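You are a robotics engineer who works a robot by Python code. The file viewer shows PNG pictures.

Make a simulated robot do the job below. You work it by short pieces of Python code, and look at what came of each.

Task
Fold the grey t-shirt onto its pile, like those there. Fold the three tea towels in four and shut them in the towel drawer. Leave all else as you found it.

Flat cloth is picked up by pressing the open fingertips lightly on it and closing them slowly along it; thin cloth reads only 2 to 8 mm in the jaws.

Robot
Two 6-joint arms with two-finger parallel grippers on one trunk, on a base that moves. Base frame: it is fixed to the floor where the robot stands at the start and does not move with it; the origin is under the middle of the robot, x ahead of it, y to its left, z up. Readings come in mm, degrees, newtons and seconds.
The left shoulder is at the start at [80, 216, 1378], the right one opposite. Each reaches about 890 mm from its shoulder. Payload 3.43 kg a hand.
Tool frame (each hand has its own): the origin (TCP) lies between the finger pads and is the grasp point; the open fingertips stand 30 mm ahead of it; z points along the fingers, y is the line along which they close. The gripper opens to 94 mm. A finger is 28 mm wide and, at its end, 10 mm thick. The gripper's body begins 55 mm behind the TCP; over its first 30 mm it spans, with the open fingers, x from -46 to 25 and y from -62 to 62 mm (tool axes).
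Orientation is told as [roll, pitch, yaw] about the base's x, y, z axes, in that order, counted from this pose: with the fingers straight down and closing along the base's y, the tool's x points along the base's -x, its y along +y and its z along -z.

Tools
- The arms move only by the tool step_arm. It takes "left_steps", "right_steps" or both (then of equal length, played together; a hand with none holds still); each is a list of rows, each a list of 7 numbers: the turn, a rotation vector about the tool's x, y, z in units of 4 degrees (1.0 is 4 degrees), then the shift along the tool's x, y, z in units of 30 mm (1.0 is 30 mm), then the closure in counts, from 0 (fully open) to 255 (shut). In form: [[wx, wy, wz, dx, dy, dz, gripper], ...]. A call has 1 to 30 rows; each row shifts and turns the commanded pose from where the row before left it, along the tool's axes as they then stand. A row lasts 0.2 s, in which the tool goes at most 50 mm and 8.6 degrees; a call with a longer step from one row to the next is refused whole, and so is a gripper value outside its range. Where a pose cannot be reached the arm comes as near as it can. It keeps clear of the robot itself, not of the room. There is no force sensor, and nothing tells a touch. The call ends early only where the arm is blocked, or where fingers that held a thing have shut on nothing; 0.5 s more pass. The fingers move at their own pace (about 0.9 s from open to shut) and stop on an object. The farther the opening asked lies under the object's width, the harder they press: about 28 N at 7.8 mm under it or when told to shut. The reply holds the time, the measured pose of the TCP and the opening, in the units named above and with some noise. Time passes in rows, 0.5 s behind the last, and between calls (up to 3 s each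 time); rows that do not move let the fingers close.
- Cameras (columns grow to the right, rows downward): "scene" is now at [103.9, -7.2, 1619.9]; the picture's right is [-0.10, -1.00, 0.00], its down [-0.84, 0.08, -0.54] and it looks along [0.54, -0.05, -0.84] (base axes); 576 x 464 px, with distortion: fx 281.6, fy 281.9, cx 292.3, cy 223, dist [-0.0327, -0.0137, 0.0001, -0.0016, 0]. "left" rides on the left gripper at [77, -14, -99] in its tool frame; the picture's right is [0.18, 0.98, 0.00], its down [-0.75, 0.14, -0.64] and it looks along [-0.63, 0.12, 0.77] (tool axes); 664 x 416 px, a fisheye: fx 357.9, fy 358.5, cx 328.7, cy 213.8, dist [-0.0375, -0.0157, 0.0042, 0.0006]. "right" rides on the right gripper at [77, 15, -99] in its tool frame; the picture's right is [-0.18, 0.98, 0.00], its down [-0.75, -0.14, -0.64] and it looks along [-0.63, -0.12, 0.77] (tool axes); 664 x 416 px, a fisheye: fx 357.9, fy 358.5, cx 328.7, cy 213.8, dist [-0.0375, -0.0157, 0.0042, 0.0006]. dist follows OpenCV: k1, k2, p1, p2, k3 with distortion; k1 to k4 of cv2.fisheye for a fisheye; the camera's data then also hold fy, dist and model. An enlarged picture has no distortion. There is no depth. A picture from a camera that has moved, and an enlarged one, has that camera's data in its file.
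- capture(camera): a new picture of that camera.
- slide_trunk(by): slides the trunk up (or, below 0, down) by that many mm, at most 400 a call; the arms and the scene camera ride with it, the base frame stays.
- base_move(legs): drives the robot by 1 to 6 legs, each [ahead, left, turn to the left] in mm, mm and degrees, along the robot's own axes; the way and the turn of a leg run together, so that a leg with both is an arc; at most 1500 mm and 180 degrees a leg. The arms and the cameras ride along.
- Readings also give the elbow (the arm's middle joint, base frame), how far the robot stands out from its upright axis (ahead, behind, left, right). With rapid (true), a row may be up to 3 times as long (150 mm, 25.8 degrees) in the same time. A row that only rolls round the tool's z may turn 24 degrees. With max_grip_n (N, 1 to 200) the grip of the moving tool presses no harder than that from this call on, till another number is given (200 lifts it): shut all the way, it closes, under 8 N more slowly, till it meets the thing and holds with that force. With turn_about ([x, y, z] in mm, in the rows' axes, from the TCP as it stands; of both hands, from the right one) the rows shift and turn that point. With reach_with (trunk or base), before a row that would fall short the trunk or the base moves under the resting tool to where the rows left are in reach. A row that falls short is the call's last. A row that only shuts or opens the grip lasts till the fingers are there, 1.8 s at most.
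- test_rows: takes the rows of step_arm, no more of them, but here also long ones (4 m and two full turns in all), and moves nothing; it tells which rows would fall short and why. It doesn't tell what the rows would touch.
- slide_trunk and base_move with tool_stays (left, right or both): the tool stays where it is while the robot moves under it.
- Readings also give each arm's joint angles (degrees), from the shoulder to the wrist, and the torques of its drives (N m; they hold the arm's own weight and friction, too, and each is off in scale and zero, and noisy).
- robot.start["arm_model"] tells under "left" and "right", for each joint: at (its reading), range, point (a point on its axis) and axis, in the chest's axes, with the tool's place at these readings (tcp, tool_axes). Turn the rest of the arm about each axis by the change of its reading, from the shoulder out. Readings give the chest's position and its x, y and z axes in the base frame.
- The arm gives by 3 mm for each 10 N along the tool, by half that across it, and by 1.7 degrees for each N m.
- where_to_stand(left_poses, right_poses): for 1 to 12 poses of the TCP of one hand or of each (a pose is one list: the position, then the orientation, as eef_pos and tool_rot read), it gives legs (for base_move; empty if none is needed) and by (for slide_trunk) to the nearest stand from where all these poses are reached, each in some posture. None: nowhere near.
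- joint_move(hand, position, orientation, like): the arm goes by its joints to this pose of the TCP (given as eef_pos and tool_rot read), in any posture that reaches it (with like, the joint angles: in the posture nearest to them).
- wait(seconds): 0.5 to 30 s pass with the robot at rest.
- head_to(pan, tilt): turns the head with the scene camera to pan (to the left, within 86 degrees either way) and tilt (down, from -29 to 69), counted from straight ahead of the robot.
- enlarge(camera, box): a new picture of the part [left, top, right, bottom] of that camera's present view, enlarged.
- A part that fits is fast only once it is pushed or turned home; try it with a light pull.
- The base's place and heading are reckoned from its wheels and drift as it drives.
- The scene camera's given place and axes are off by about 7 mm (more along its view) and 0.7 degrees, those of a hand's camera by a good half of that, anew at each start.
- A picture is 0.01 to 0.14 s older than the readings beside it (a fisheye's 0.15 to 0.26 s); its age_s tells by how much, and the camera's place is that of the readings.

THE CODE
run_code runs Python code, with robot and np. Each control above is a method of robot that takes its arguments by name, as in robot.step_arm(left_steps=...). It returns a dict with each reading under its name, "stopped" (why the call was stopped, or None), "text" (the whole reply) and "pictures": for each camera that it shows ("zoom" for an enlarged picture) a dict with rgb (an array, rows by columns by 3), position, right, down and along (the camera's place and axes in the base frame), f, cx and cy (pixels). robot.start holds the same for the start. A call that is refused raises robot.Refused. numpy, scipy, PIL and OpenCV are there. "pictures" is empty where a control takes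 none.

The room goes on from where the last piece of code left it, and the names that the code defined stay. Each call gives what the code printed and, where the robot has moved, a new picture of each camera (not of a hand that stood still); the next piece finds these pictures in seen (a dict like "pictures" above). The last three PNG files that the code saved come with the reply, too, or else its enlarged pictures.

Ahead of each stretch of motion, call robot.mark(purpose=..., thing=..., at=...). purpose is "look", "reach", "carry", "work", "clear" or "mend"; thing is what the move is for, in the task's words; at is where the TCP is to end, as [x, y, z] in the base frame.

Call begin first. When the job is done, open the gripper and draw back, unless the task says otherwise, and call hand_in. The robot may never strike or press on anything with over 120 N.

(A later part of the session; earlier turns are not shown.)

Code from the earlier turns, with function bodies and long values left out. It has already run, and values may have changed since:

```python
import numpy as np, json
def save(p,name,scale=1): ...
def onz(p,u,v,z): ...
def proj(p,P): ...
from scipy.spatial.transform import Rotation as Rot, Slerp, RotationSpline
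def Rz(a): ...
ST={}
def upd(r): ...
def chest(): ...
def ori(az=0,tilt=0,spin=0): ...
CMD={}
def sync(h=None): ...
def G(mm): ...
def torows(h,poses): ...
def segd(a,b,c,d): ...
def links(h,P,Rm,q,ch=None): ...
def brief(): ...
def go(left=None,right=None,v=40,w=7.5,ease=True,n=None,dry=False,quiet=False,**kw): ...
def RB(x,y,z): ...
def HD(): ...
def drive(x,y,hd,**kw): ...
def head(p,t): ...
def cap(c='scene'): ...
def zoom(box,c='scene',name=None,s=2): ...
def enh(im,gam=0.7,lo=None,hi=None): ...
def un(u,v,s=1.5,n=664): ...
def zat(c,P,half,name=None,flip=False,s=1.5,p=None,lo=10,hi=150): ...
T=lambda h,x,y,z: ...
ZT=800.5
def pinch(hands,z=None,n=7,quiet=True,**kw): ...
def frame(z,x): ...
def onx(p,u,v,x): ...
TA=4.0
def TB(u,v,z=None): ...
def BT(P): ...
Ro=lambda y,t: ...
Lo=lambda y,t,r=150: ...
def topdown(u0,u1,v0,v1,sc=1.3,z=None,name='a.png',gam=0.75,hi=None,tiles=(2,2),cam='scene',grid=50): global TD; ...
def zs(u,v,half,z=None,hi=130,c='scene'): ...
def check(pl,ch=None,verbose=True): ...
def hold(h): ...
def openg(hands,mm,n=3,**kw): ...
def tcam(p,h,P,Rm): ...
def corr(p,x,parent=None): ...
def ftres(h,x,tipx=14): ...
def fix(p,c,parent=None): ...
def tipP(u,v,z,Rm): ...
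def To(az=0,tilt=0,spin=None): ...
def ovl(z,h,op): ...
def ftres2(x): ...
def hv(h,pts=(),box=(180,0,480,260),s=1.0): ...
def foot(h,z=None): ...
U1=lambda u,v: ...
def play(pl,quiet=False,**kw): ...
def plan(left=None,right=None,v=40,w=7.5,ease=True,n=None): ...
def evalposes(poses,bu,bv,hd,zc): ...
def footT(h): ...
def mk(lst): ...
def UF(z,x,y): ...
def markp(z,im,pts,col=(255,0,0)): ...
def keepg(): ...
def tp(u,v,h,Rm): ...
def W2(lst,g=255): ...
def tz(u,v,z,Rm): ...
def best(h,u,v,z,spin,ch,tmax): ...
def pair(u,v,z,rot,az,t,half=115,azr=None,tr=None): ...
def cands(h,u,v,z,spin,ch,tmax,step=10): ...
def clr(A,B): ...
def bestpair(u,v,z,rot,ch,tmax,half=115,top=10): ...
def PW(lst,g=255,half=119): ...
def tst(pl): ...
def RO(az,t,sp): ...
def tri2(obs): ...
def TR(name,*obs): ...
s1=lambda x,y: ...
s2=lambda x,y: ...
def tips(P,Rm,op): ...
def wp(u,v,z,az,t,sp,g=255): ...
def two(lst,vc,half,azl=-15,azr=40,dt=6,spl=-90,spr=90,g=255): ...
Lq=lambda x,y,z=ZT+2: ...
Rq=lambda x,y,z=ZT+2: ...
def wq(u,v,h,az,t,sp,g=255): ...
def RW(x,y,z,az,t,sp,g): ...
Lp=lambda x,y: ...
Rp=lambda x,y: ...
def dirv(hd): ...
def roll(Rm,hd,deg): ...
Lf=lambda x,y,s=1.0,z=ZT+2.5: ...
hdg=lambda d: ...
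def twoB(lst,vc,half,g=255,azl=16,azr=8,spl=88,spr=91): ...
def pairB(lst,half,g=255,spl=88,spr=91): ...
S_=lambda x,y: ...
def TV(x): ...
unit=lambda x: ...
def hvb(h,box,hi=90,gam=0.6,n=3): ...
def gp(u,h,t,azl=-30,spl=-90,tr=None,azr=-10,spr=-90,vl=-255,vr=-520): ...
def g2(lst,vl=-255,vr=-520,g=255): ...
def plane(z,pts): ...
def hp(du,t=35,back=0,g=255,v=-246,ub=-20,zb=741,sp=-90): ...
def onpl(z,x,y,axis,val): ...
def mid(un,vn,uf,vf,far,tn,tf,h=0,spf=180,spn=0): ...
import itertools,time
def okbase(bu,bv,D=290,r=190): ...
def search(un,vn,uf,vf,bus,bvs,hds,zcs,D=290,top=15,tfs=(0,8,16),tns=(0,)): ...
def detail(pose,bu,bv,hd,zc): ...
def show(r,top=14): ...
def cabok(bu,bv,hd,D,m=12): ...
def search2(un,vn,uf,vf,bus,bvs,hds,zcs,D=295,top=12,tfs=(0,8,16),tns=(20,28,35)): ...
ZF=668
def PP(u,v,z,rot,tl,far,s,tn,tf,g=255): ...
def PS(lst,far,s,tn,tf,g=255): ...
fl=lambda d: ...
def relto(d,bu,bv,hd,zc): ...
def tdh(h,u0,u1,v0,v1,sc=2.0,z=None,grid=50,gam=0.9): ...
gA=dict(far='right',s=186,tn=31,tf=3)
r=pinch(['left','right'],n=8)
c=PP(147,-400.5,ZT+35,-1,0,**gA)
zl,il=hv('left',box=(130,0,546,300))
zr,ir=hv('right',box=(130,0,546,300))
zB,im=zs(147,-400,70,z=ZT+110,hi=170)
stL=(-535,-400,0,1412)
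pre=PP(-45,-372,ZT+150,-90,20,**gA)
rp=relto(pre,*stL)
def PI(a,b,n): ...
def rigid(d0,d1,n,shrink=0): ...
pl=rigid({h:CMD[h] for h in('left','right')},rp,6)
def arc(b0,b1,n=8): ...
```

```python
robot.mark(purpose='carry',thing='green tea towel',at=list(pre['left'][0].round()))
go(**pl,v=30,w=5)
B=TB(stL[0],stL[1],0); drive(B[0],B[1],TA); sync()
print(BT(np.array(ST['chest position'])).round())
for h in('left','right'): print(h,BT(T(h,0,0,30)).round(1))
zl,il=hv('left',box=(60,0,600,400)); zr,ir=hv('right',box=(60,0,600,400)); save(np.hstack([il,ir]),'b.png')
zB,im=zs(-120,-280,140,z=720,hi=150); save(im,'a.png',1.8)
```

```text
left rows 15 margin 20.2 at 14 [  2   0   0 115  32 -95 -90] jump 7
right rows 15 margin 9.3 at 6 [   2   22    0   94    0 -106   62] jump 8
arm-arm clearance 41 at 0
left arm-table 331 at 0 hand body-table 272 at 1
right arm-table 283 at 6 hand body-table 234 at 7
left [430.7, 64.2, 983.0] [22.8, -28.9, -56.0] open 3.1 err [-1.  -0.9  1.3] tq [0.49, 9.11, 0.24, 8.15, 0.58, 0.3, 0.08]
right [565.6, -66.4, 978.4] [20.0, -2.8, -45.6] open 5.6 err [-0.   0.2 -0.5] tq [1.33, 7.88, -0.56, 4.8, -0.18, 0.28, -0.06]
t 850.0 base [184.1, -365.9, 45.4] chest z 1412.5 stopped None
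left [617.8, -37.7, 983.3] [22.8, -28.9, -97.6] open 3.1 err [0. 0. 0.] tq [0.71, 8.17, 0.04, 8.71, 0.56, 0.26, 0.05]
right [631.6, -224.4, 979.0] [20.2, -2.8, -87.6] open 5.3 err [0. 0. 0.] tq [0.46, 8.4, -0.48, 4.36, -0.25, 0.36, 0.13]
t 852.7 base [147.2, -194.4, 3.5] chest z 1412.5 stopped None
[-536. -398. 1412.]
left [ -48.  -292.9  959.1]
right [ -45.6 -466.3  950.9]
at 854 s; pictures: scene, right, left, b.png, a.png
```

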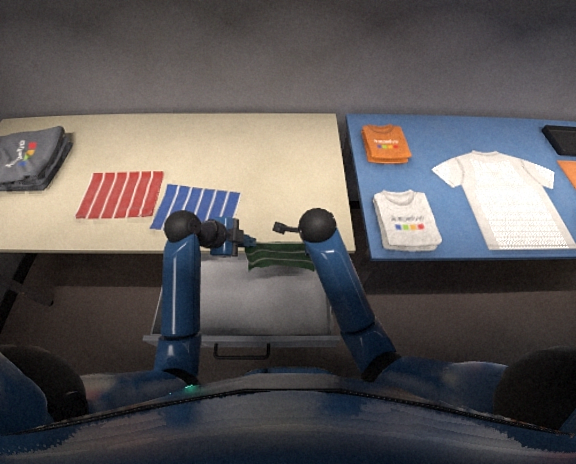

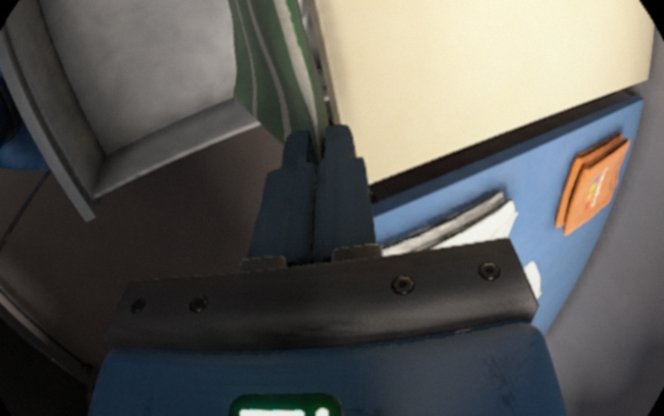

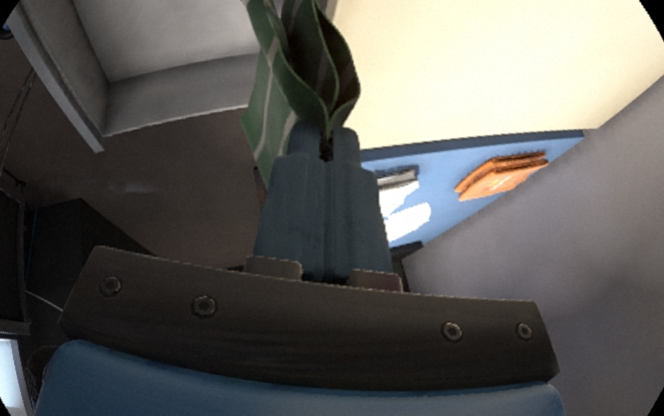

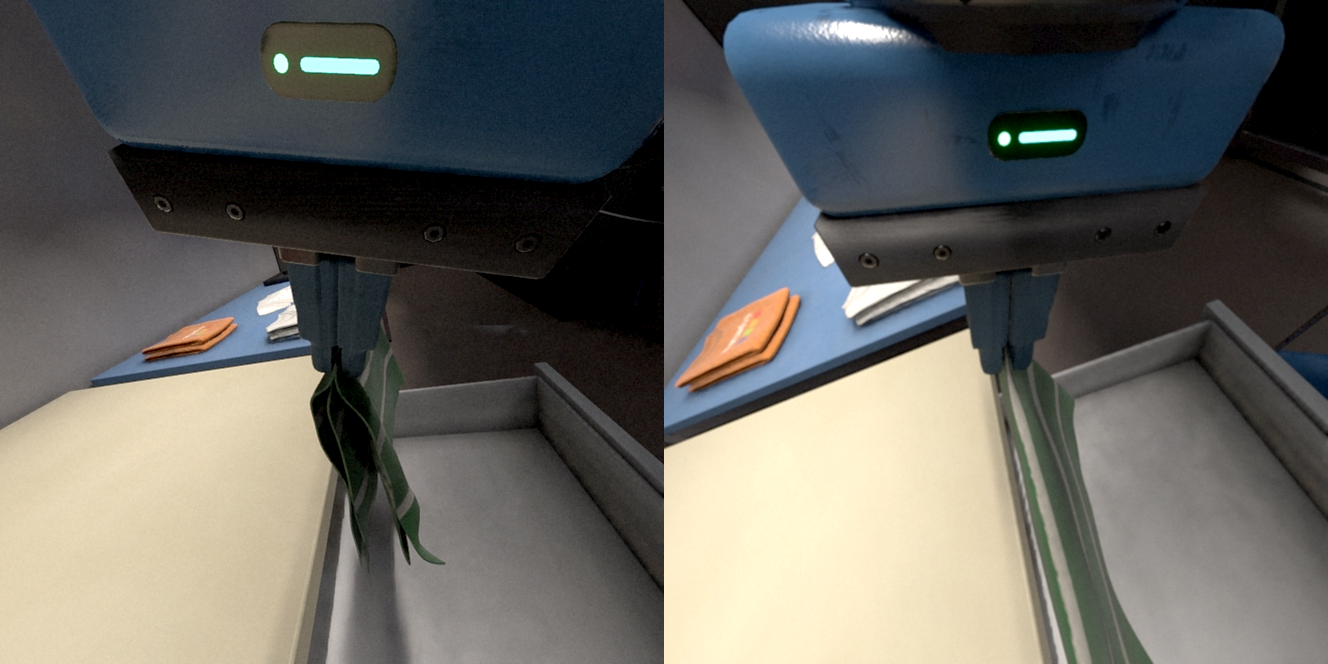

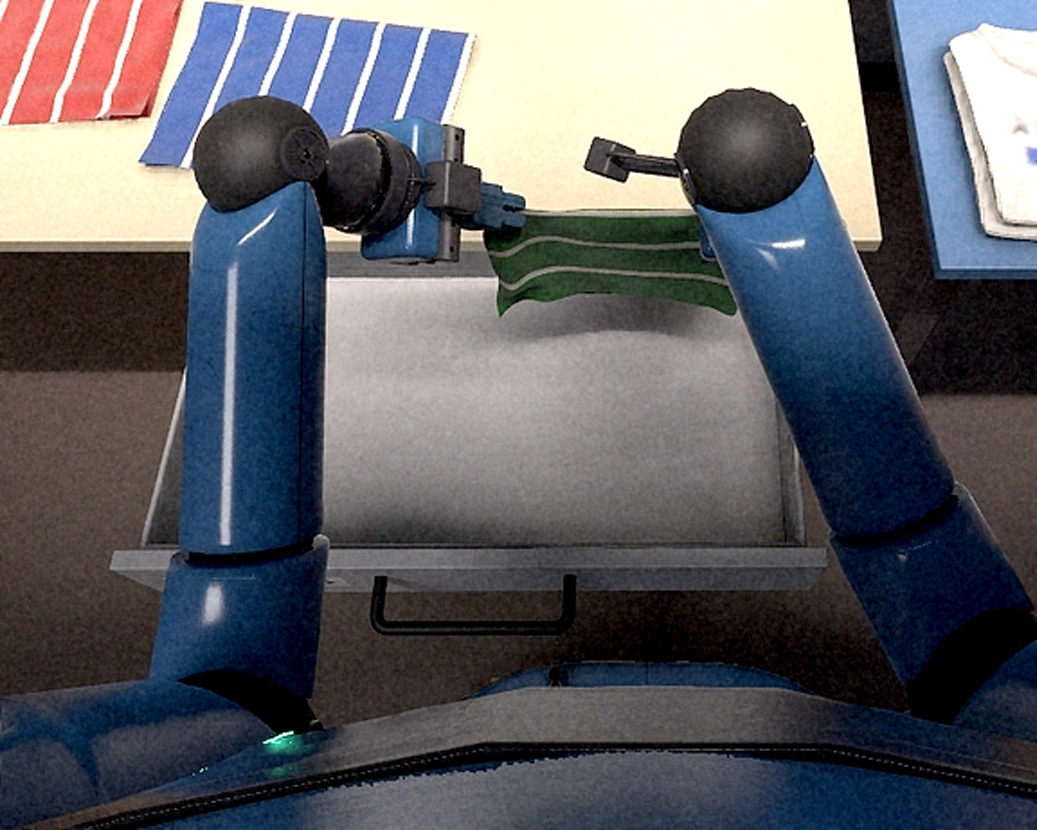

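```python
Lp=lambda x,y:(zl,*UF(zl,x,y)); Rp=lambda x,y:(zr,*UF(zr,x-664,y))
zl0,zr0=zl,zr
def rawpix(h,z,x,y):
    P=onz(z,*UF(z,x,y),680); return proj(cap(h),P)[0]
a=rawpix('left',zl,538,410); b=rawpix('right',zr,1200-664,335)
zl,il=hvb('left',(max(0,a[0]-60),max(0,a[1]-60),a[0]+60,a[1]+60),hi=120,gam=0.8); zr,ir=hvb('right',(max(0,b[0]-60),max(0,b[1]-60),b[0]+60,b[1]+60),hi=120,gam=0.8)
save(np.hstack([il,ir]),'b.png')
print('edge',[BT(onz(zl0,*UF(zl0,x,y),ZT)).round() for x,y in[(325,470),(293,660)]],[BT(onz(zr0,*UF(zr0,x-664,y),ZT)).round() for x,y in[(975,345),(1040,660)]])
TR('floor corner',(zl0,*UF(zl0,538,427)),(zr0,*UF(zr0,1197-664,358)))
```

```text
edge [array([  17., -360.,  800.]), array([  11., -240.,  800.])] [array([  22., -588.,  800.]), array([  12., -326.,  800.])]
floor corner [-248. -524.  676.] [0.5 0.5]
at 854 s; pictures: b.png
```

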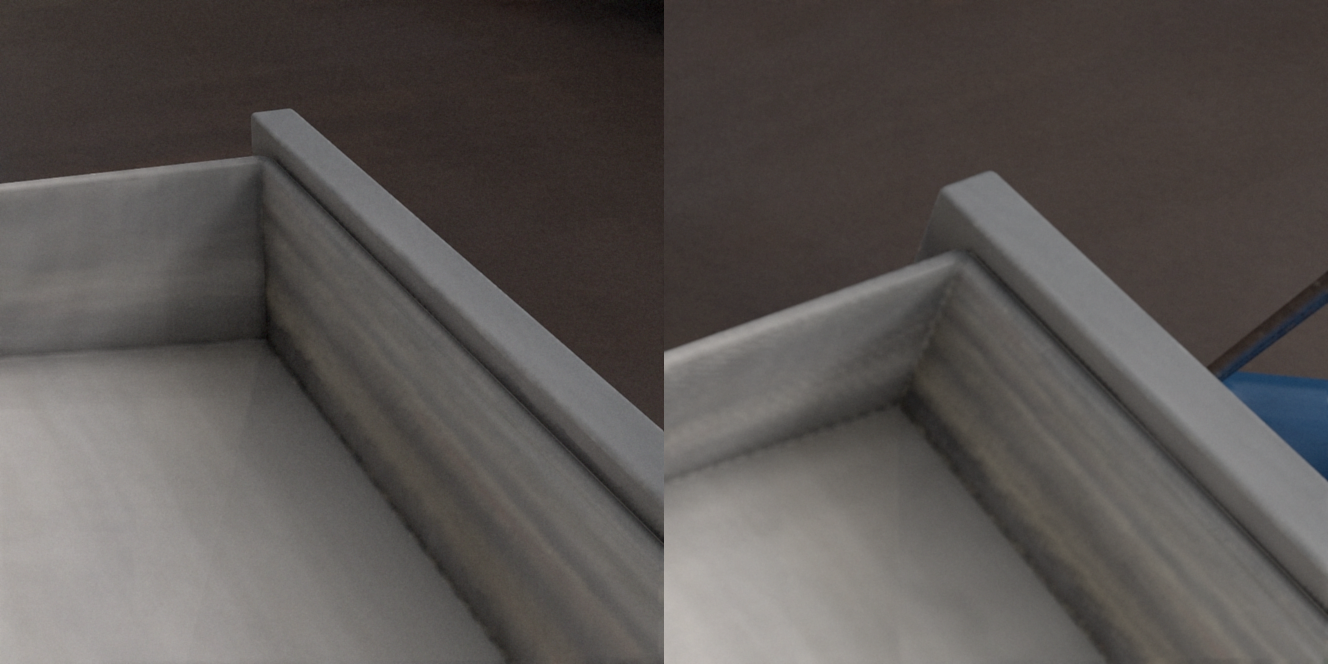

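```python
TR('floor',Lp(266,338),Rp(903,403)); TR('wall top',Lp(262,164),Rp(958,263)); TR('panel outer',Lp(292,109),Rp(993,171)); TR('panel inner',Lp(252,114),Rp(943,189))
print([onpl(zB,x/1.8,y/1.8,2,ZT).round().tolist() for x,y in[(50,241),(400,241),(850,241)]])
print([onpl(zB,x/1.8,y/1.8,2,764).round().tolist() for x,y in[(112,551),(826,549)]])
```

```text
floor [-249. -526.  672.] [0.1 0.1]
wall top [-251. -530.  756.] [0.3 0.3]
panel outer [-271. -547.  768.] [0.5 0.5]
panel inner [-257. -547.  768.] [0.3 0.3]
[[14.0, 172.0, 800.0], [12.0, -160.0, 800.0], [8.0, -586.0, 800.0]]
[[-257.0, 53.0, 764.0], [-260.0, -542.0, 764.0]]
at 854 s; pictures: none, as the robot has not moved
```

```python
ZF=674
def ppl(lst,gp,g=255): return PS(lst,gp['far'],gp['s'],gp['tn'],gp['tf'],g)
pl=ppl([(-38,-372,ZF+215,-90,24),(-20,-372,ZF+160,-90,28),(-12,-372,ZF+136,-90,28)],gA)
robot.mark(purpose='carry',thing='green tea towel',at=list(PP(-155,-372,ZF+8,-90,14,**gA)['left'][0].round()))
go(**pl,v=20,w=5)
zl,il=hv('left',box=(130,0,546,300)); zr,ir=hv('right',box=(130,0,546,300)); save(np.hstack([il,ir]),'b.png')
zB,im=zs(-60,-370,60,z=720,hi=150); save(im,'a.png',1.5)
```

```text
left rows 9 margin 21.9 at 0 [  2  -1   0 114  32 -93 -90] jump 5
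right rows 9 margin 16.2 at 0 [-26   5   0 112 -12 -99 113] jump 5
arm-arm clearance 72 at 0
left arm-table 168 at 8 hand body-table 98 at 8
right arm-table 194 at 8 hand body-table 112 at 8
left [647.2, -33.2, 839.4] [31.7, -27.1, -101.5] open 3.1 err [0.4 0.6 0.3] tq [0.88, 8.38, 0.1, 9.02, 0.63, 0.14, 0.11]
right [661.4, -220.4, 836.5] [27.9, -2.5, -87.2] open 5.3 err [0.1 0.7 0. ] tq [1.39, 7.03, -0.75, 5.02, -0.22, 0.31, -0.01]
t 856.1 base [147.2, -194.4, 3.5] chest z 1412.5 stopped None
at 857 s; pictures: scene, right, left, b.png, a.png
```

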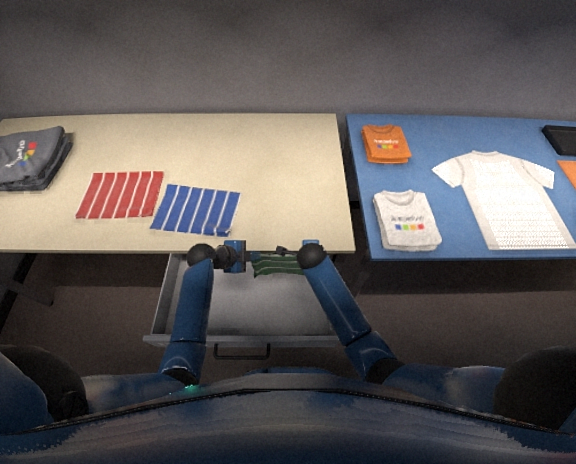

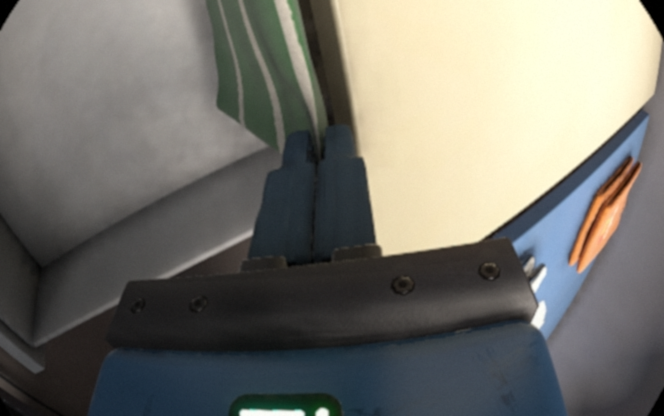

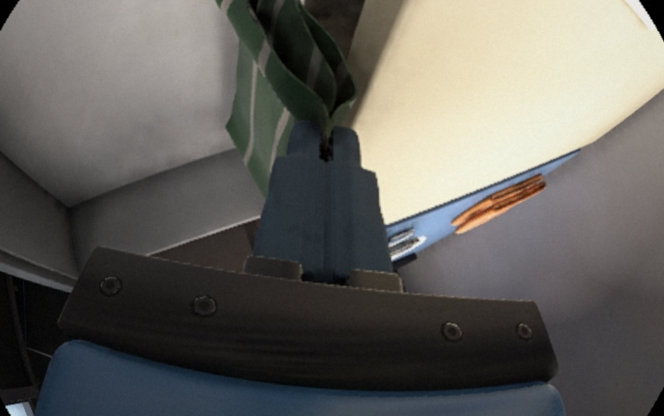

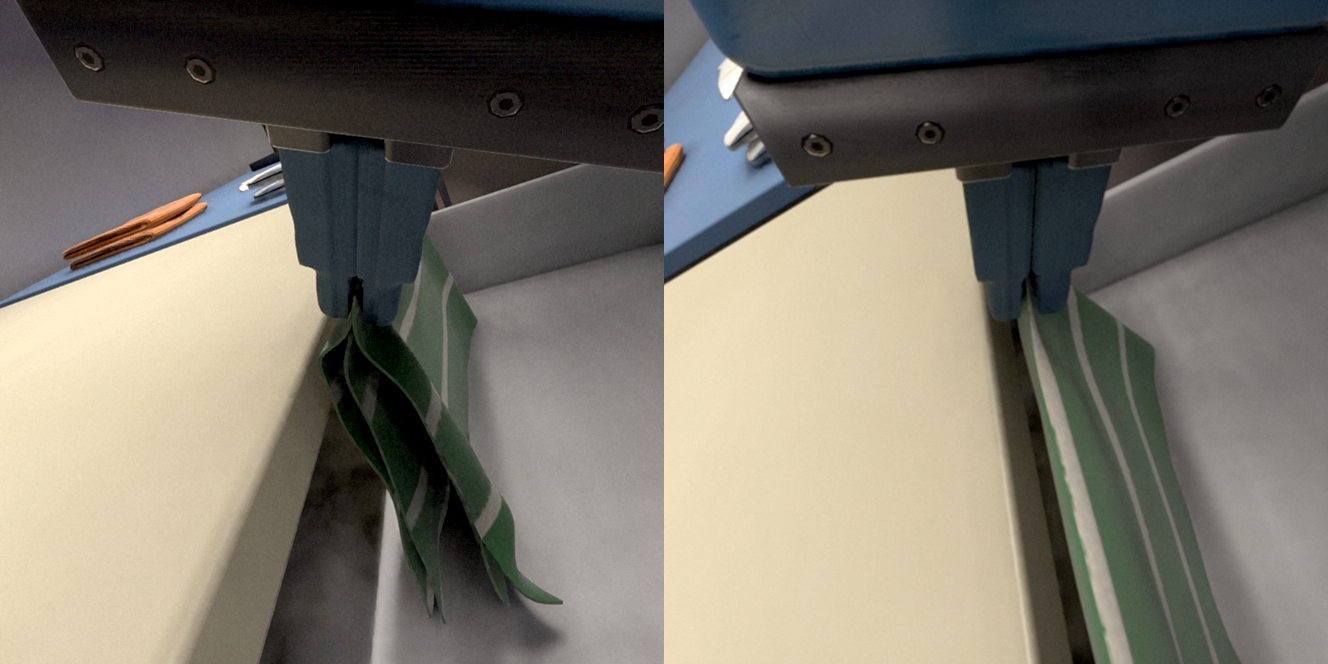

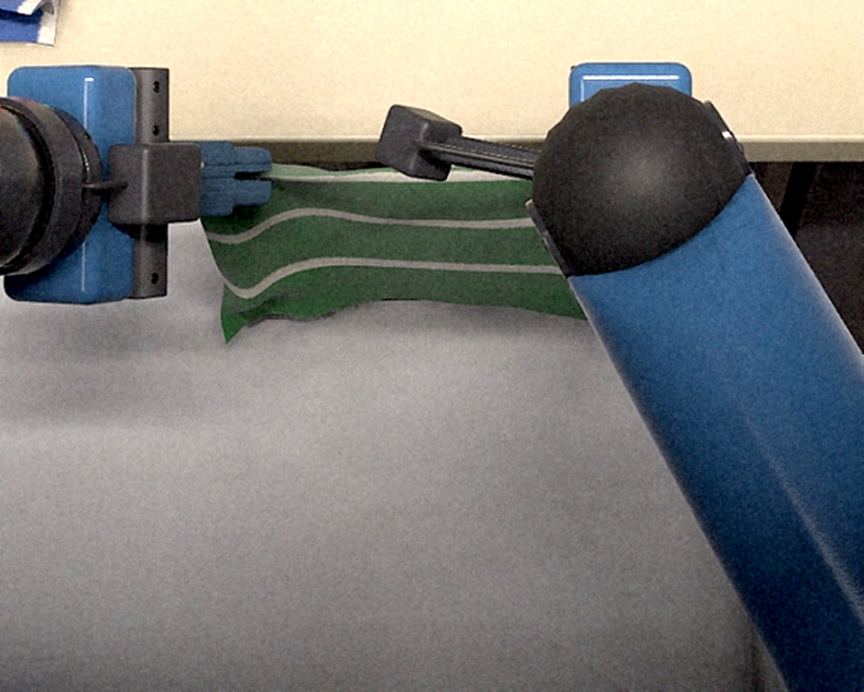

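```python
TR('right corner',Lp(476,319),Rp(1154,349)); TR('left curl',Lp(562,602),(zB,228/1.5,343/1.5))
print([onpl(zB,x/1.5,y/1.5,2,ZF+3).round().tolist() for x,y in[(300,320),(400,299),(500,308),(580,318)]])
print([onpl(zl,*UF(zl,x,y),1,-272).round().tolist() for x,y in[(431,617),(444,622),(505,603)]])
```

```text
right corner [ -35. -472.  677.] [0.2 0.2]
left curl [ -46. -265.  693.] [1.3 1.3]
[[-29.0, -299.0, 677.0], [-17.0, -350.0, 677.0], [-23.0, -402.0, 677.0], [-29.0, -443.0, 677.0]]
[[7.0, -272.0, 678.0], [3.0, -272.0, 675.0], [-24.0, -272.0, 684.0]]
at 857 s; pictures: none, as the robot has not moved
```

```python
pl=ppl([(-29,-372,ZF+128,-90,27),(-61,-372,ZF+104,-90,24),(-101,-372,ZF+70,-90,20),(-134,-372,ZF+38,-90,16),(-147,-372,ZF+24,-90,14)],gA)
go(**pl,v=13,w=5)
zl,il=hv('left',box=(130,0,546,300)); zr,ir=hv('right',box=(130,0,546,300)); save(np.hstack([il,ir]),'b.png')
zB,im=zs(-90,-370,60,z=700,hi=150); save(im,'a.png',1.5)
```

```text
left rows 15 margin 50.2 at 2 [   3   -4    0   89   36  -65 -109] jump 2
right rows 15 margin 45.3 at 14 [-33  -5   0  79 -11 -64 127] jump 2
arm-arm clearance 73 at 0
left arm-table 166 at 14 hand body-table 96 at 0
right arm-table 184 at 14 hand body-table 999 at None
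left [520.2, -41.7, 730.2] [16.1, -29.8, -94.3] open 3.1 err [0.6 1.  0.3] tq [0.29, 4.49, 0.1, 7.21, 0.51, -0.23, 0.11]
right [533.9, -229.3, 726.8] [13.9, -2.9, -86.6] open 5.3 err [ 0.4  0.8 -0.3] tq [1.23, 4.79, -0.78, 4.48, -0.13, 0.12, -0.02]
t 860.7 base [147.2, -194.4, 3.5] chest z 1412.5 stopped None
at 861 s; pictures: scene, right, left, b.png, a.png
```

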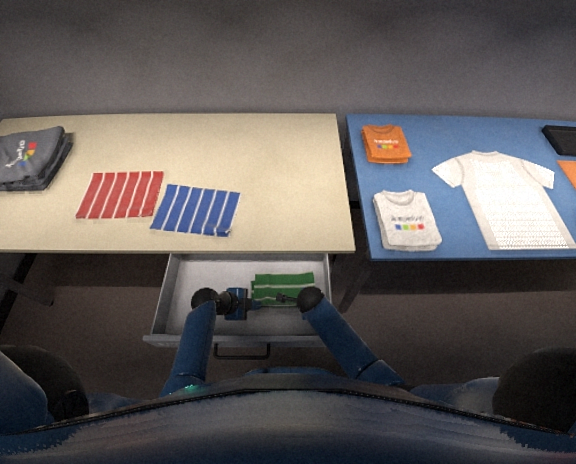

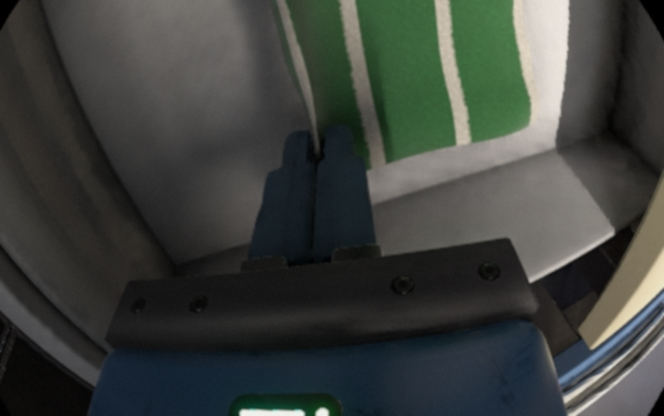

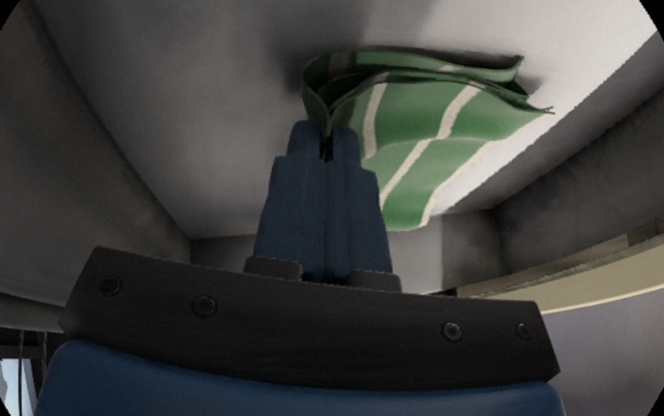

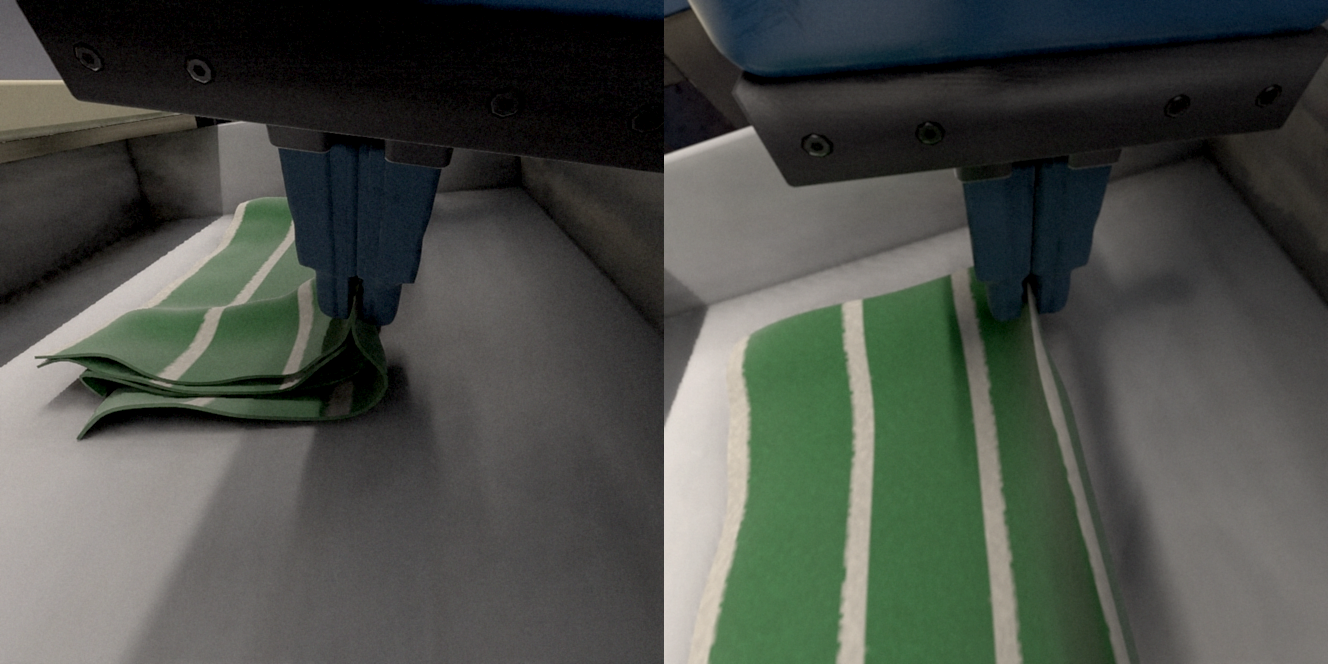

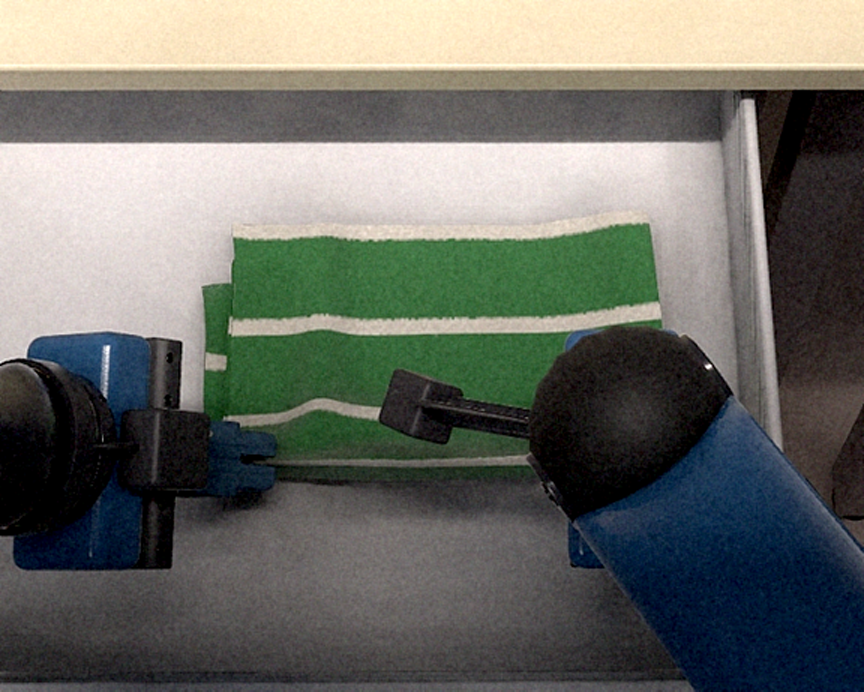

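```python
pl=ppl([(-163,-372,ZF+15,-90,11)],gA); go(**pl,v=7,w=4)
pl={}
for h in('left','right'):
    p,Rm,g=CMD[h]; up=np.array([0,0,1.]); fw=TV([1,0,0])
    pl[h]=[(p,Rm,G(26)),(p+up*1,Rm,G(26)),(p+up*4,Rm,G(26)),(p+up*8,Rm,G(26)),(p+up*16,Rm,G(26)),(p+up*30,Rm,G(26)),(p+up*50+fw*2,Rm,G(26)),(p+up*70+fw*6,Rm,G(26))]
robot.mark(purpose='clear',thing='green tea towel',at=list(pl['left'][-1][0].round()))
play(pl,quiet=True); brief()
zl,il=hv('left',box=(130,0,546,300)); zr,ir=hv('right',box=(130,0,546,300)); save(np.hstack([il,ir]),'b.png')
zB,im=zs(-90,-370,60,z=700,hi=150); save(im,'a.png',1.5)
```

```text
left rows 4 margin 51.8 at 3 [   3  -10    0   78   36  -63 -111] jump 0
right rows 4 margin 45.4 at 0 [-33  -5   0  79 -11 -64 127] jump 1
arm-arm clearance 73 at 3
left arm-table 167 at 0 hand body-table 999 at None
right arm-table 184 at 0 hand body-table 999 at None
left [506.3, -42.9, 721.1] [12.8, -30.3, -92.6] open 3.1 err [ 0.9  0.8 -0.2] tq [0.55, 4.71, -0.03, 7.31, 0.58, -0.22, 0.09]
right [519.0, -230.6, 718.5] [11.2, -2.9, -86.4] open 5.3 err [-0.   0.5  0.1] tq [0.83, 4.83, -0.41, 4.22, -0.14, 0.15, 0.0]
t 862.5 base [147.2, -194.4, 3.5] chest z 1412.5 stopped None
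left [512.1, -42.3, 791.1] [12.7, -30.2, -92.6] open 26.0 err [ 0.8  1.  -0.2] tq [1.3, 4.55, -0.06, 7.94, 0.75, -0.04, 0.01]
right [524.7, -230.2, 788.5] [11.2, -2.8, -86.4] open 26.3 err [-0.3  0.5  0.1] tq [0.86, 4.29, -0.76, 4.28, -0.24, 0.19, 0.08]
t 865.4 base [147.2, -194.4, 3.5] chest z 1412.5 stopped None
at 865 s; pictures: scene, right, left, b.png, a.png
```

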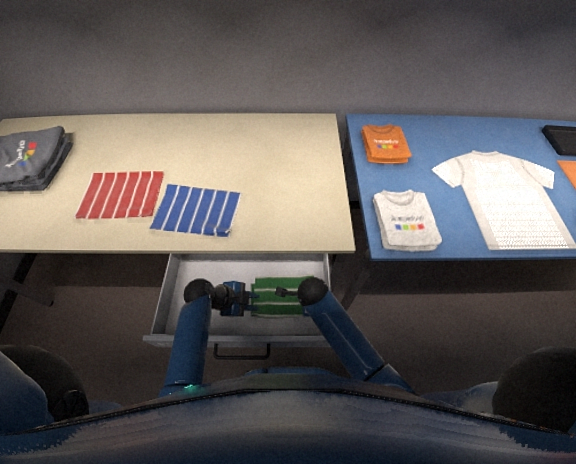

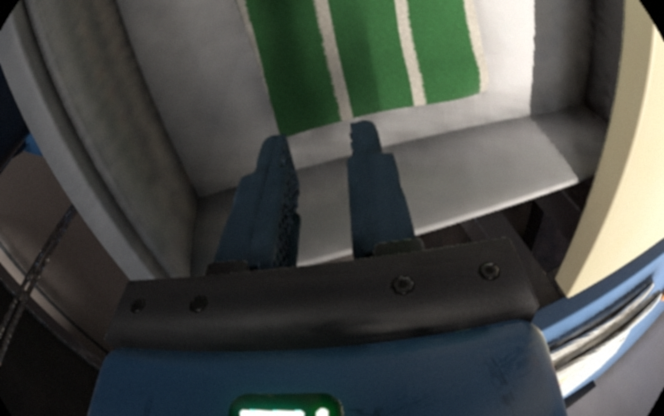

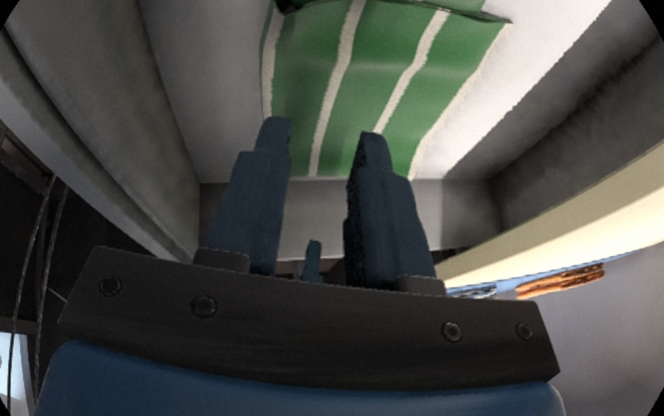

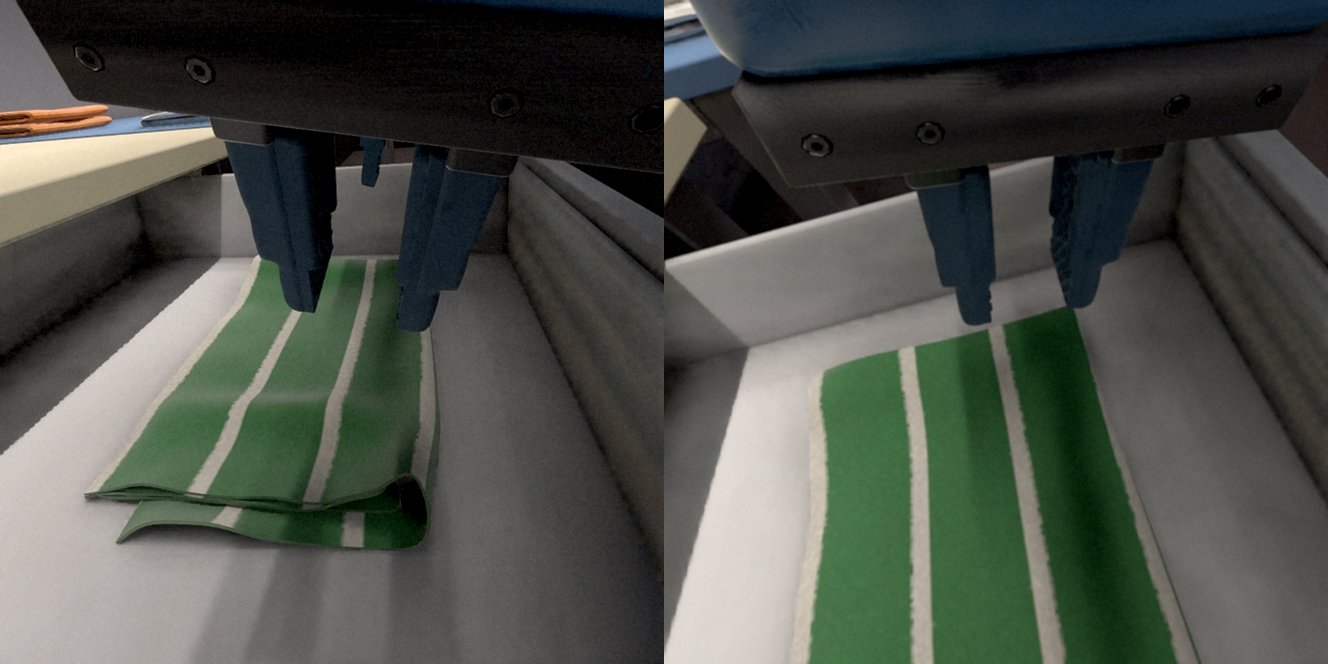

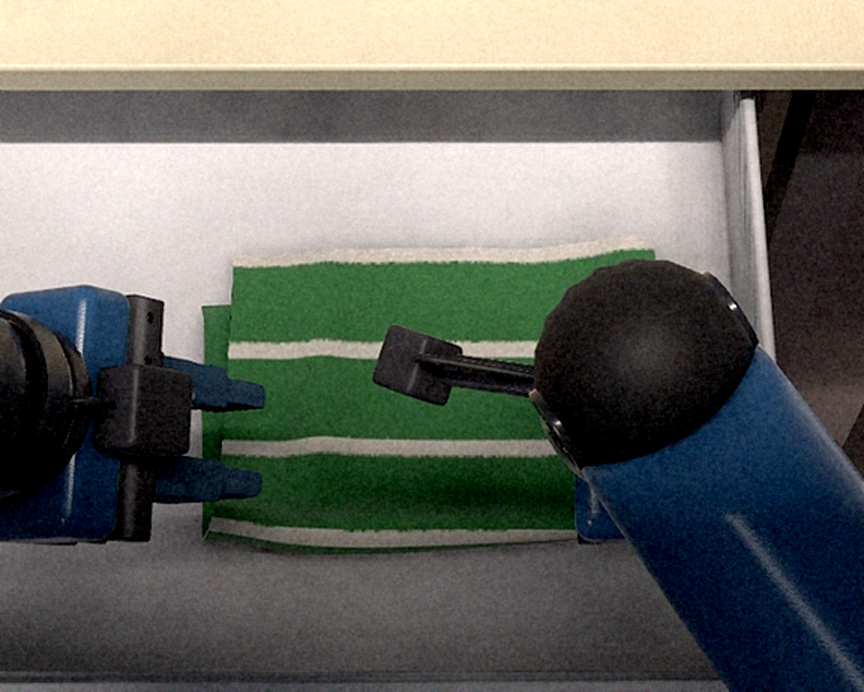

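```python
topdown(0,420,-250,470,1.7,name='a.png',gam=0.9)
zB,im=zs(90,-150,26,z=ZT+5,hi=170); save(im,'b.png',1.4)
```

```text
at 865 s; pictures: a.png, b.png
```

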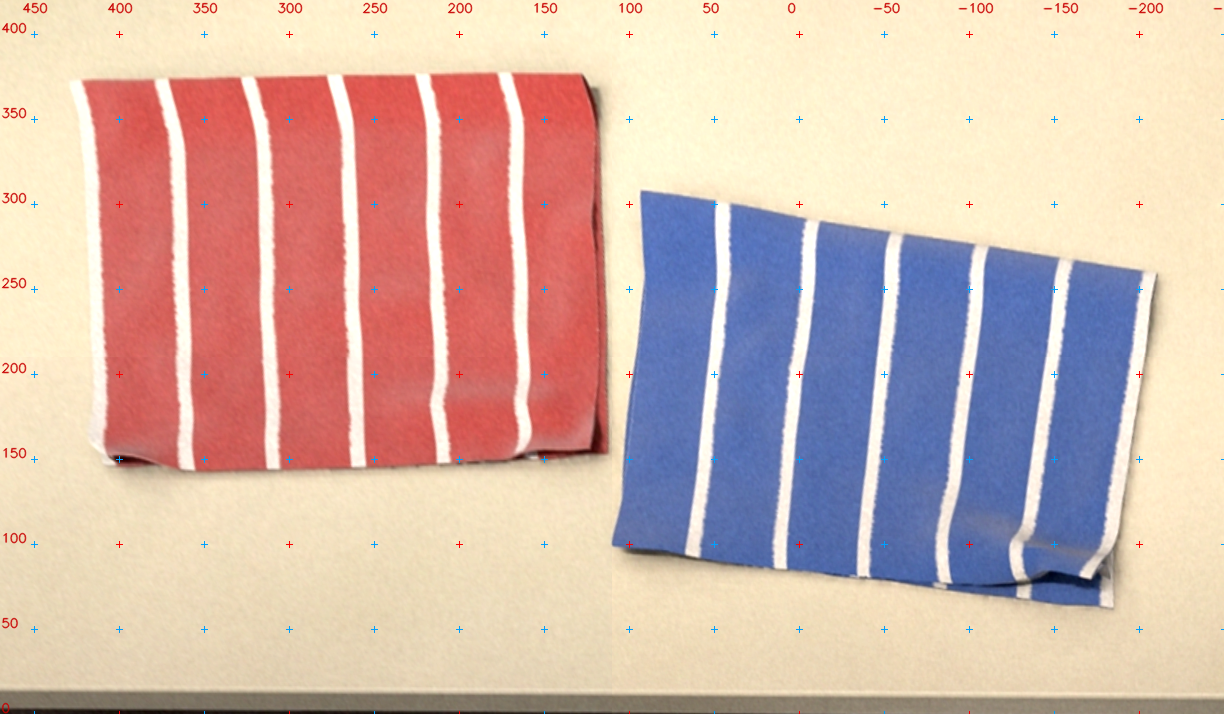

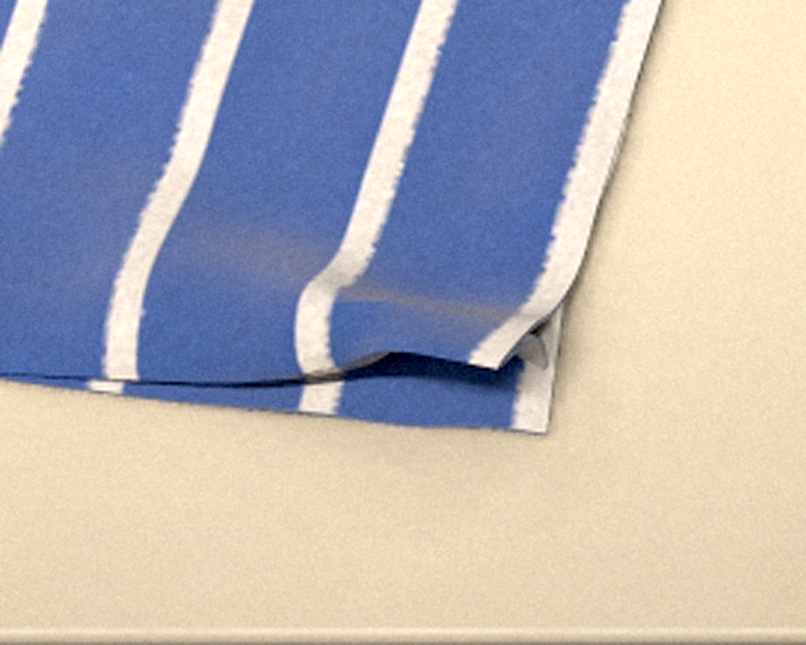

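```python
res=[]
for bu,bv,hd in itertools.product([-505,-515,-525],range(-280,-80,25),[35,40,45,50,55,60]):
    if not cabok(bu,bv,hd,296): continue
    for zc,tn,tf in itertools.product([1230,1260,1290,1320],[31,35,39],[0,3,6]):
        m,c=evalposes([fl(PP(178,-50,ZT+h,-5.5,0,'right',168,tn,tf)) for h in(0,35)],bu,bv,hd,zc)
        res.append((round(float(min(m,c/3,12)-0.1*tf-0.15*tn),1),float(m),c,bu,bv,hd,zc,tn,tf))
res.sort(reverse=True)
for r in res[:15]: print(r)
```

```text
(6.8, 12.3, 38, -515, -180, 45, 1290, 35, 0)
(6.2, 13.4, 39, -525, -180, 45, 1260, 39, 0)
(6.2, 12.8, 37, -515, -180, 45, 1260, 39, 0)
(6.2, 12.3, 46, -515, -180, 45, 1290, 39, 0)
(5.8, 17.3, 39, -515, -180, 45, 1290, 39, 3)
(5.8, 14.5, 37, -515, -155, 40, 1290, 39, 3)
(5.8, 14.2, 35, -515, -155, 40, 1260, 39, 0)
(5.8, 13.0, 41, -525, -180, 45, 1290, 39, 3)
(5.8, 11.9, 35, -515, -180, 50, 1290, 39, 0)
(5.8, 11.8, 35, -525, -155, 45, 1290, 39, 0)
(5.6, 13.2, 39, -515, -155, 40, 1320, 39, 6)
(5.6, 12.2, 41, -515, -180, 45, 1320, 39, 6)
(5.6, 11.4, 39, -505, -130, 40, 1320, 39, 0)
(5.5, 11.5, 34, -515, -130, 35, 1260, 39, 0)
(5.4, 13.4, 32, -525, -180, 45, 1260, 35, 0)
at 865 s; pictures: none, as the robot has not moved
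```

```python
gB=dict(far='right',s=168,tn=35,tf=0); stB=(-516,-180,45,1290)
hb=PP(178,-50,ZT+55,-5.5,0,g=G(42),**gB)
L=[wp(-135,-265,ZT+35,-60,33,-78,G(32)),wp(-30,-160,ZT+70,-30,34,-42,G(42)),hb['left']]
R=[wp(-135,-450,ZT+30,0,13,-78,G(32)),wp(-20,-350,ZT+65,10,20,-42,G(42)),wp(130,-235,ZT+64,15,24,-6,G(42))]
go(left=L,right=R,v=42,w=8,dry=True)
pose=(L[-1][0],L[-1][1],R[-1][0],R[-1][1])
print([evalposes([pose],-536,-398,0,z) for z in(1412,1350,1290)])
print([(evalposes([pose],a,b,c,1290),cabok(a,b,c,296)) for a,b,c in arc((-536,-398,-0.5),stB,6)])
print([(round(a),round(b),round(c)) for a,b,c in arc((-536,-398,-0.5),stB,6)])
```

```text
left rows 28 margin 35.4 at 5 [  7 -16   0 109  30 -80 -84] jump 4
right rows 28 margin -4.7 at 27 [-36  55   0  12 -11 -46  48] jump 18
arm-arm clearance 67 at 27
left arm-table 202 at 27 hand body-table 118 at 27
right arm-table 225 at 25 hand body-table 123 at 22
[(np.float64(-4.5), 67), (np.float64(9.3), 67), (np.float64(20.4), 67)]
[((np.float64(19.5), 67), True), ((np.float64(29.0), 67), True), ((np.float64(22.8), 67), True), ((np.float64(18.9), 67), True), ((np.float64(16.6), 67), False), ((np.float64(15.3), 67), False), ((np.float64(14.3), 67), True)]
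[(-536, -398, 0), (-521, -364, 7), (-510, -328, 15), (-504, -291, 22), (-503, -254, 30), (-507, -216, 37), (-516, -180, 45)]
at 865 s; pictures: none, as the robot has not moved
```

```python
def cur():
    x,y,h=ST['robot x, y, heading']; b=BT(np.array([x,y,0.])); return (b[0],b[1],h-TA)
def legs(pts):
    b0=cur(); out=[]
    for b1 in pts:
        th=np.radians(b1[2]-b0[2]); d=Rz(-b0[2])@np.array([b1[0]-b0[0],b1[1]-b0[1],0.])
        Vm=np.array([[np.sin(th),-(1-np.cos(th))],[1-np.cos(th),np.sin(th)]])/th if abs(th)>1e-6 else np.eye(2)
        l=np.linalg.solve(Vm,d[:2]); out.append([float(l[0]),float(l[1]),float(np.degrees(th))]); b0=b1
    return out
def pathok(pts,D=296):
    b0=cur(); ok=[]
    for b1 in pts: ok+=[cabok(a,b,c,D) for a,b,c in arc(b0,b1,8)]; b0=b1
    return ok
def drive2(pts,**kw):
    upd(robot.base_move(legs=legs(pts),**kw)); sync(); print('base',np.round(cur(),1),'chest',BT(np.array(ST['chest position'])).round(),ST['stopped'])
pts=[(-542,-280,18),(-520,-180,45)]
print(np.round(cur()),pathok(pts))
R[-1]=wp(85,-262,ZT+64,15,26,-8,G(42)); R[-2]=wp(-35,-360,ZT+62,10,20,-44,G(42))
pose=(L[-1][0],L[-1][1],R[-1][0],R[-1][1])
print([evalposes([pose],*b,z) for b,z in[(cur(),1412),(cur(),1290),(pts[0],1290),(pts[1],1290)]])
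go(left=L,right=R,v=42,w=8,dry=True)
```

```text
[-537. -401.   -0.] [True, True, True, True, True, True, True, True, True, True, False, False, False, False, False, False, False, True]
[(np.float64(18.4), 86), (np.float64(31.8), 86), (np.float64(20.8), 86), (np.float64(15.5), 86)]
left rows 15 margin 35.4 at 2 [  6 -16   0 108  31 -80 -88] jump 7
right rows 15 margin 20.0 at 14 [-37  34   0  52 -10 -62  47] jump 8
arm-arm clearance 75 at 0
left arm-table 202 at 14 hand body-table 118 at 14
right arm-table 221 at 14 hand body-table 119 at 13
at 865 s; pictures: none, as the robot has not moved
```

```python
zl,il=hvb('left',(0,120,170,416),hi=70,gam=0.6); zr,ir=hvb('right',(0,100,170,416),hi=70,gam=0.6); save(np.hstack([il,ir]),'b.png')
```

```text
at 865 s; pictures: b.png
```

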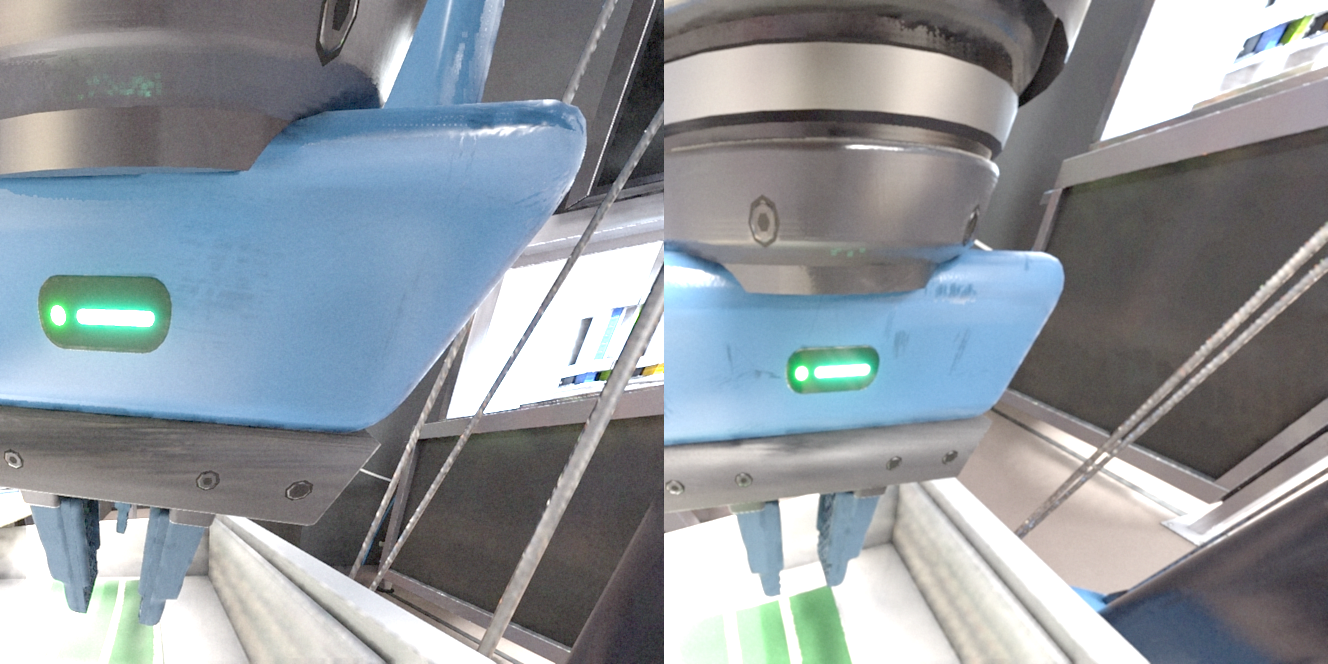

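```python
def ray(z,x,y):
    C=np.array(z['position']); D=np.array(z['along'])+np.array(z['right'])*(x-z['cx'])/z['f']+np.array(z['down'])*(y-z['cy'])/z['f']; return C,D
def pln(z,a,b):
    C,D1=ray(z,*UF(z,*a)); _,D2=ray(z,*UF(z,*b)); n=np.cross(D1,D2); n/=np.linalg.norm(n); return n,n@C
c0=BT(np.array(ST['chest position']))
Ls=[pln(zl,(352,578),(460,340)),pln(zl,(373,588),(660,120)),pln(zl,(485,650),(660,290))]
Rs=[pln(zr,(1020-664,532),(1326-664,228)),pln(zr,(1020-664,534),(1326-664,268))]
for i,a in enumerate(Ls):
    for j,b in enumerate(Rs):
        print(i,j,[(BT(np.linalg.solve(np.array([a[0],b[0],[0,0,1.]]),[a[1],b[1],z]))-[c0[0],c0[1],0]).round().tolist() for z in(400,670,740,1000)])
```

```text
0 0 [[139.0, -147.0, 400.0], [92.0, -140.0, 670.0], [79.0, -139.0, 740.0], [33.0, -132.0, 1000.0]]
0 1 [[129.0, -161.0, 400.0], [98.0, -132.0, 670.0], [91.0, -124.0, 740.0], [61.0, -96.0, 1000.0]]
1 0 [[125.0, -154.0, 400.0], [32.0, -169.0, 670.0], [8.0, -172.0, 740.0], [-81.0, -186.0, 1000.0]]
1 1 [[113.0, -167.0, 400.0], [46.0, -154.0, 670.0], [29.0, -150.0, 740.0], [-35.0, -137.0, 1000.0]]
2 0 [[-397.0, -404.0, 400.0], [-340.0, -347.0, 670.0], [-325.0, -332.0, 740.0], [-271.0, -277.0, 1000.0]]
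2 1 [[-345.0, -361.0, 400.0], [-266.0, -286.0, 670.0], [-246.0, -266.0, 740.0], [-170.0, -194.0, 1000.0]]
at 865 s; pictures: none, as the robot has not moved
```

```python
def cabok(bu,bv,hd,D,m=12):
    pts=[Rz(hd)@np.array([x,y,0.]) for x,y in[(125,140),(125,-140),(125,0),(40,170),(40,-170),(-80,100),(-80,-100)]]
    for q in pts:
        u,v=bu+q[0],bv+q[1]
        dr=lambda u0,v0,v1:np.hypot(max(0,u0-u),max(0,v0-v,v-v1))
        if u>10-m-10 or dr(24-D,-550,50)<m or dr(-23-D,-332,-160)<m: return False
    return True
pts=[(-535,-285,20),(-516,-180,45)]; print(all(pathok(pts)))
robot.mark(purpose='reach',thing='blue tea towel',at=list(L[-1][0].round()))
go(left=L,right=R,v=42,w=8)
upd(robot.slide_trunk(by=1290-ST['chest position'][2],tool_stays='both')); sync(); print(ST['stopped'])
drive2(pts,tool_stays='both')
for h in('left','right'): print(h,BT(T(h,0,0,30)).round(1))
save(np.hstack([tdh('left',-20,330,-230,130,sc=1.9),tdh('right',-20,330,-230,130,sc=1.9)]),'a.png')
```

```text
False
left rows 15 margin 35.4 at 2 [  6 -16   0 108  31 -80 -88] jump 7
right rows 15 margin 20.0 at 14 [-37  34   0  52 -10 -62  47] jump 8
arm-arm clearance 75 at 0
left arm-table 202 at 14 hand body-table 118 at 14
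right arm-table 221 at 14 hand body-table 119 at 13
left [747.2, 209.3, 888.2] [-0.3, -35.0, -1.4] open 42.0 err [0.9 1.4 0.1] tq [0.52, 13.7, -0.04, 9.05, 0.26, 0.39, 0.11]
right [745.7, -15.7, 892.1] [10.7, -23.9, -6.2] open 42.3 err [0.1 1.  0.6] tq [0.84, 14.33, -0.24, 4.9, -0.24, 0.4, 0.03]
t 868.9 base [147.2, -194.4, 3.5] chest z 1412.5 stopped None
None
base [-515.7 -176.7   44.2] chest [-516. -176. 1290.] None
left [104.2 -44.7 863.4]
right [  81.8 -263.2  864.5]
at 879 s; pictures: scene, right, left, a.png
```

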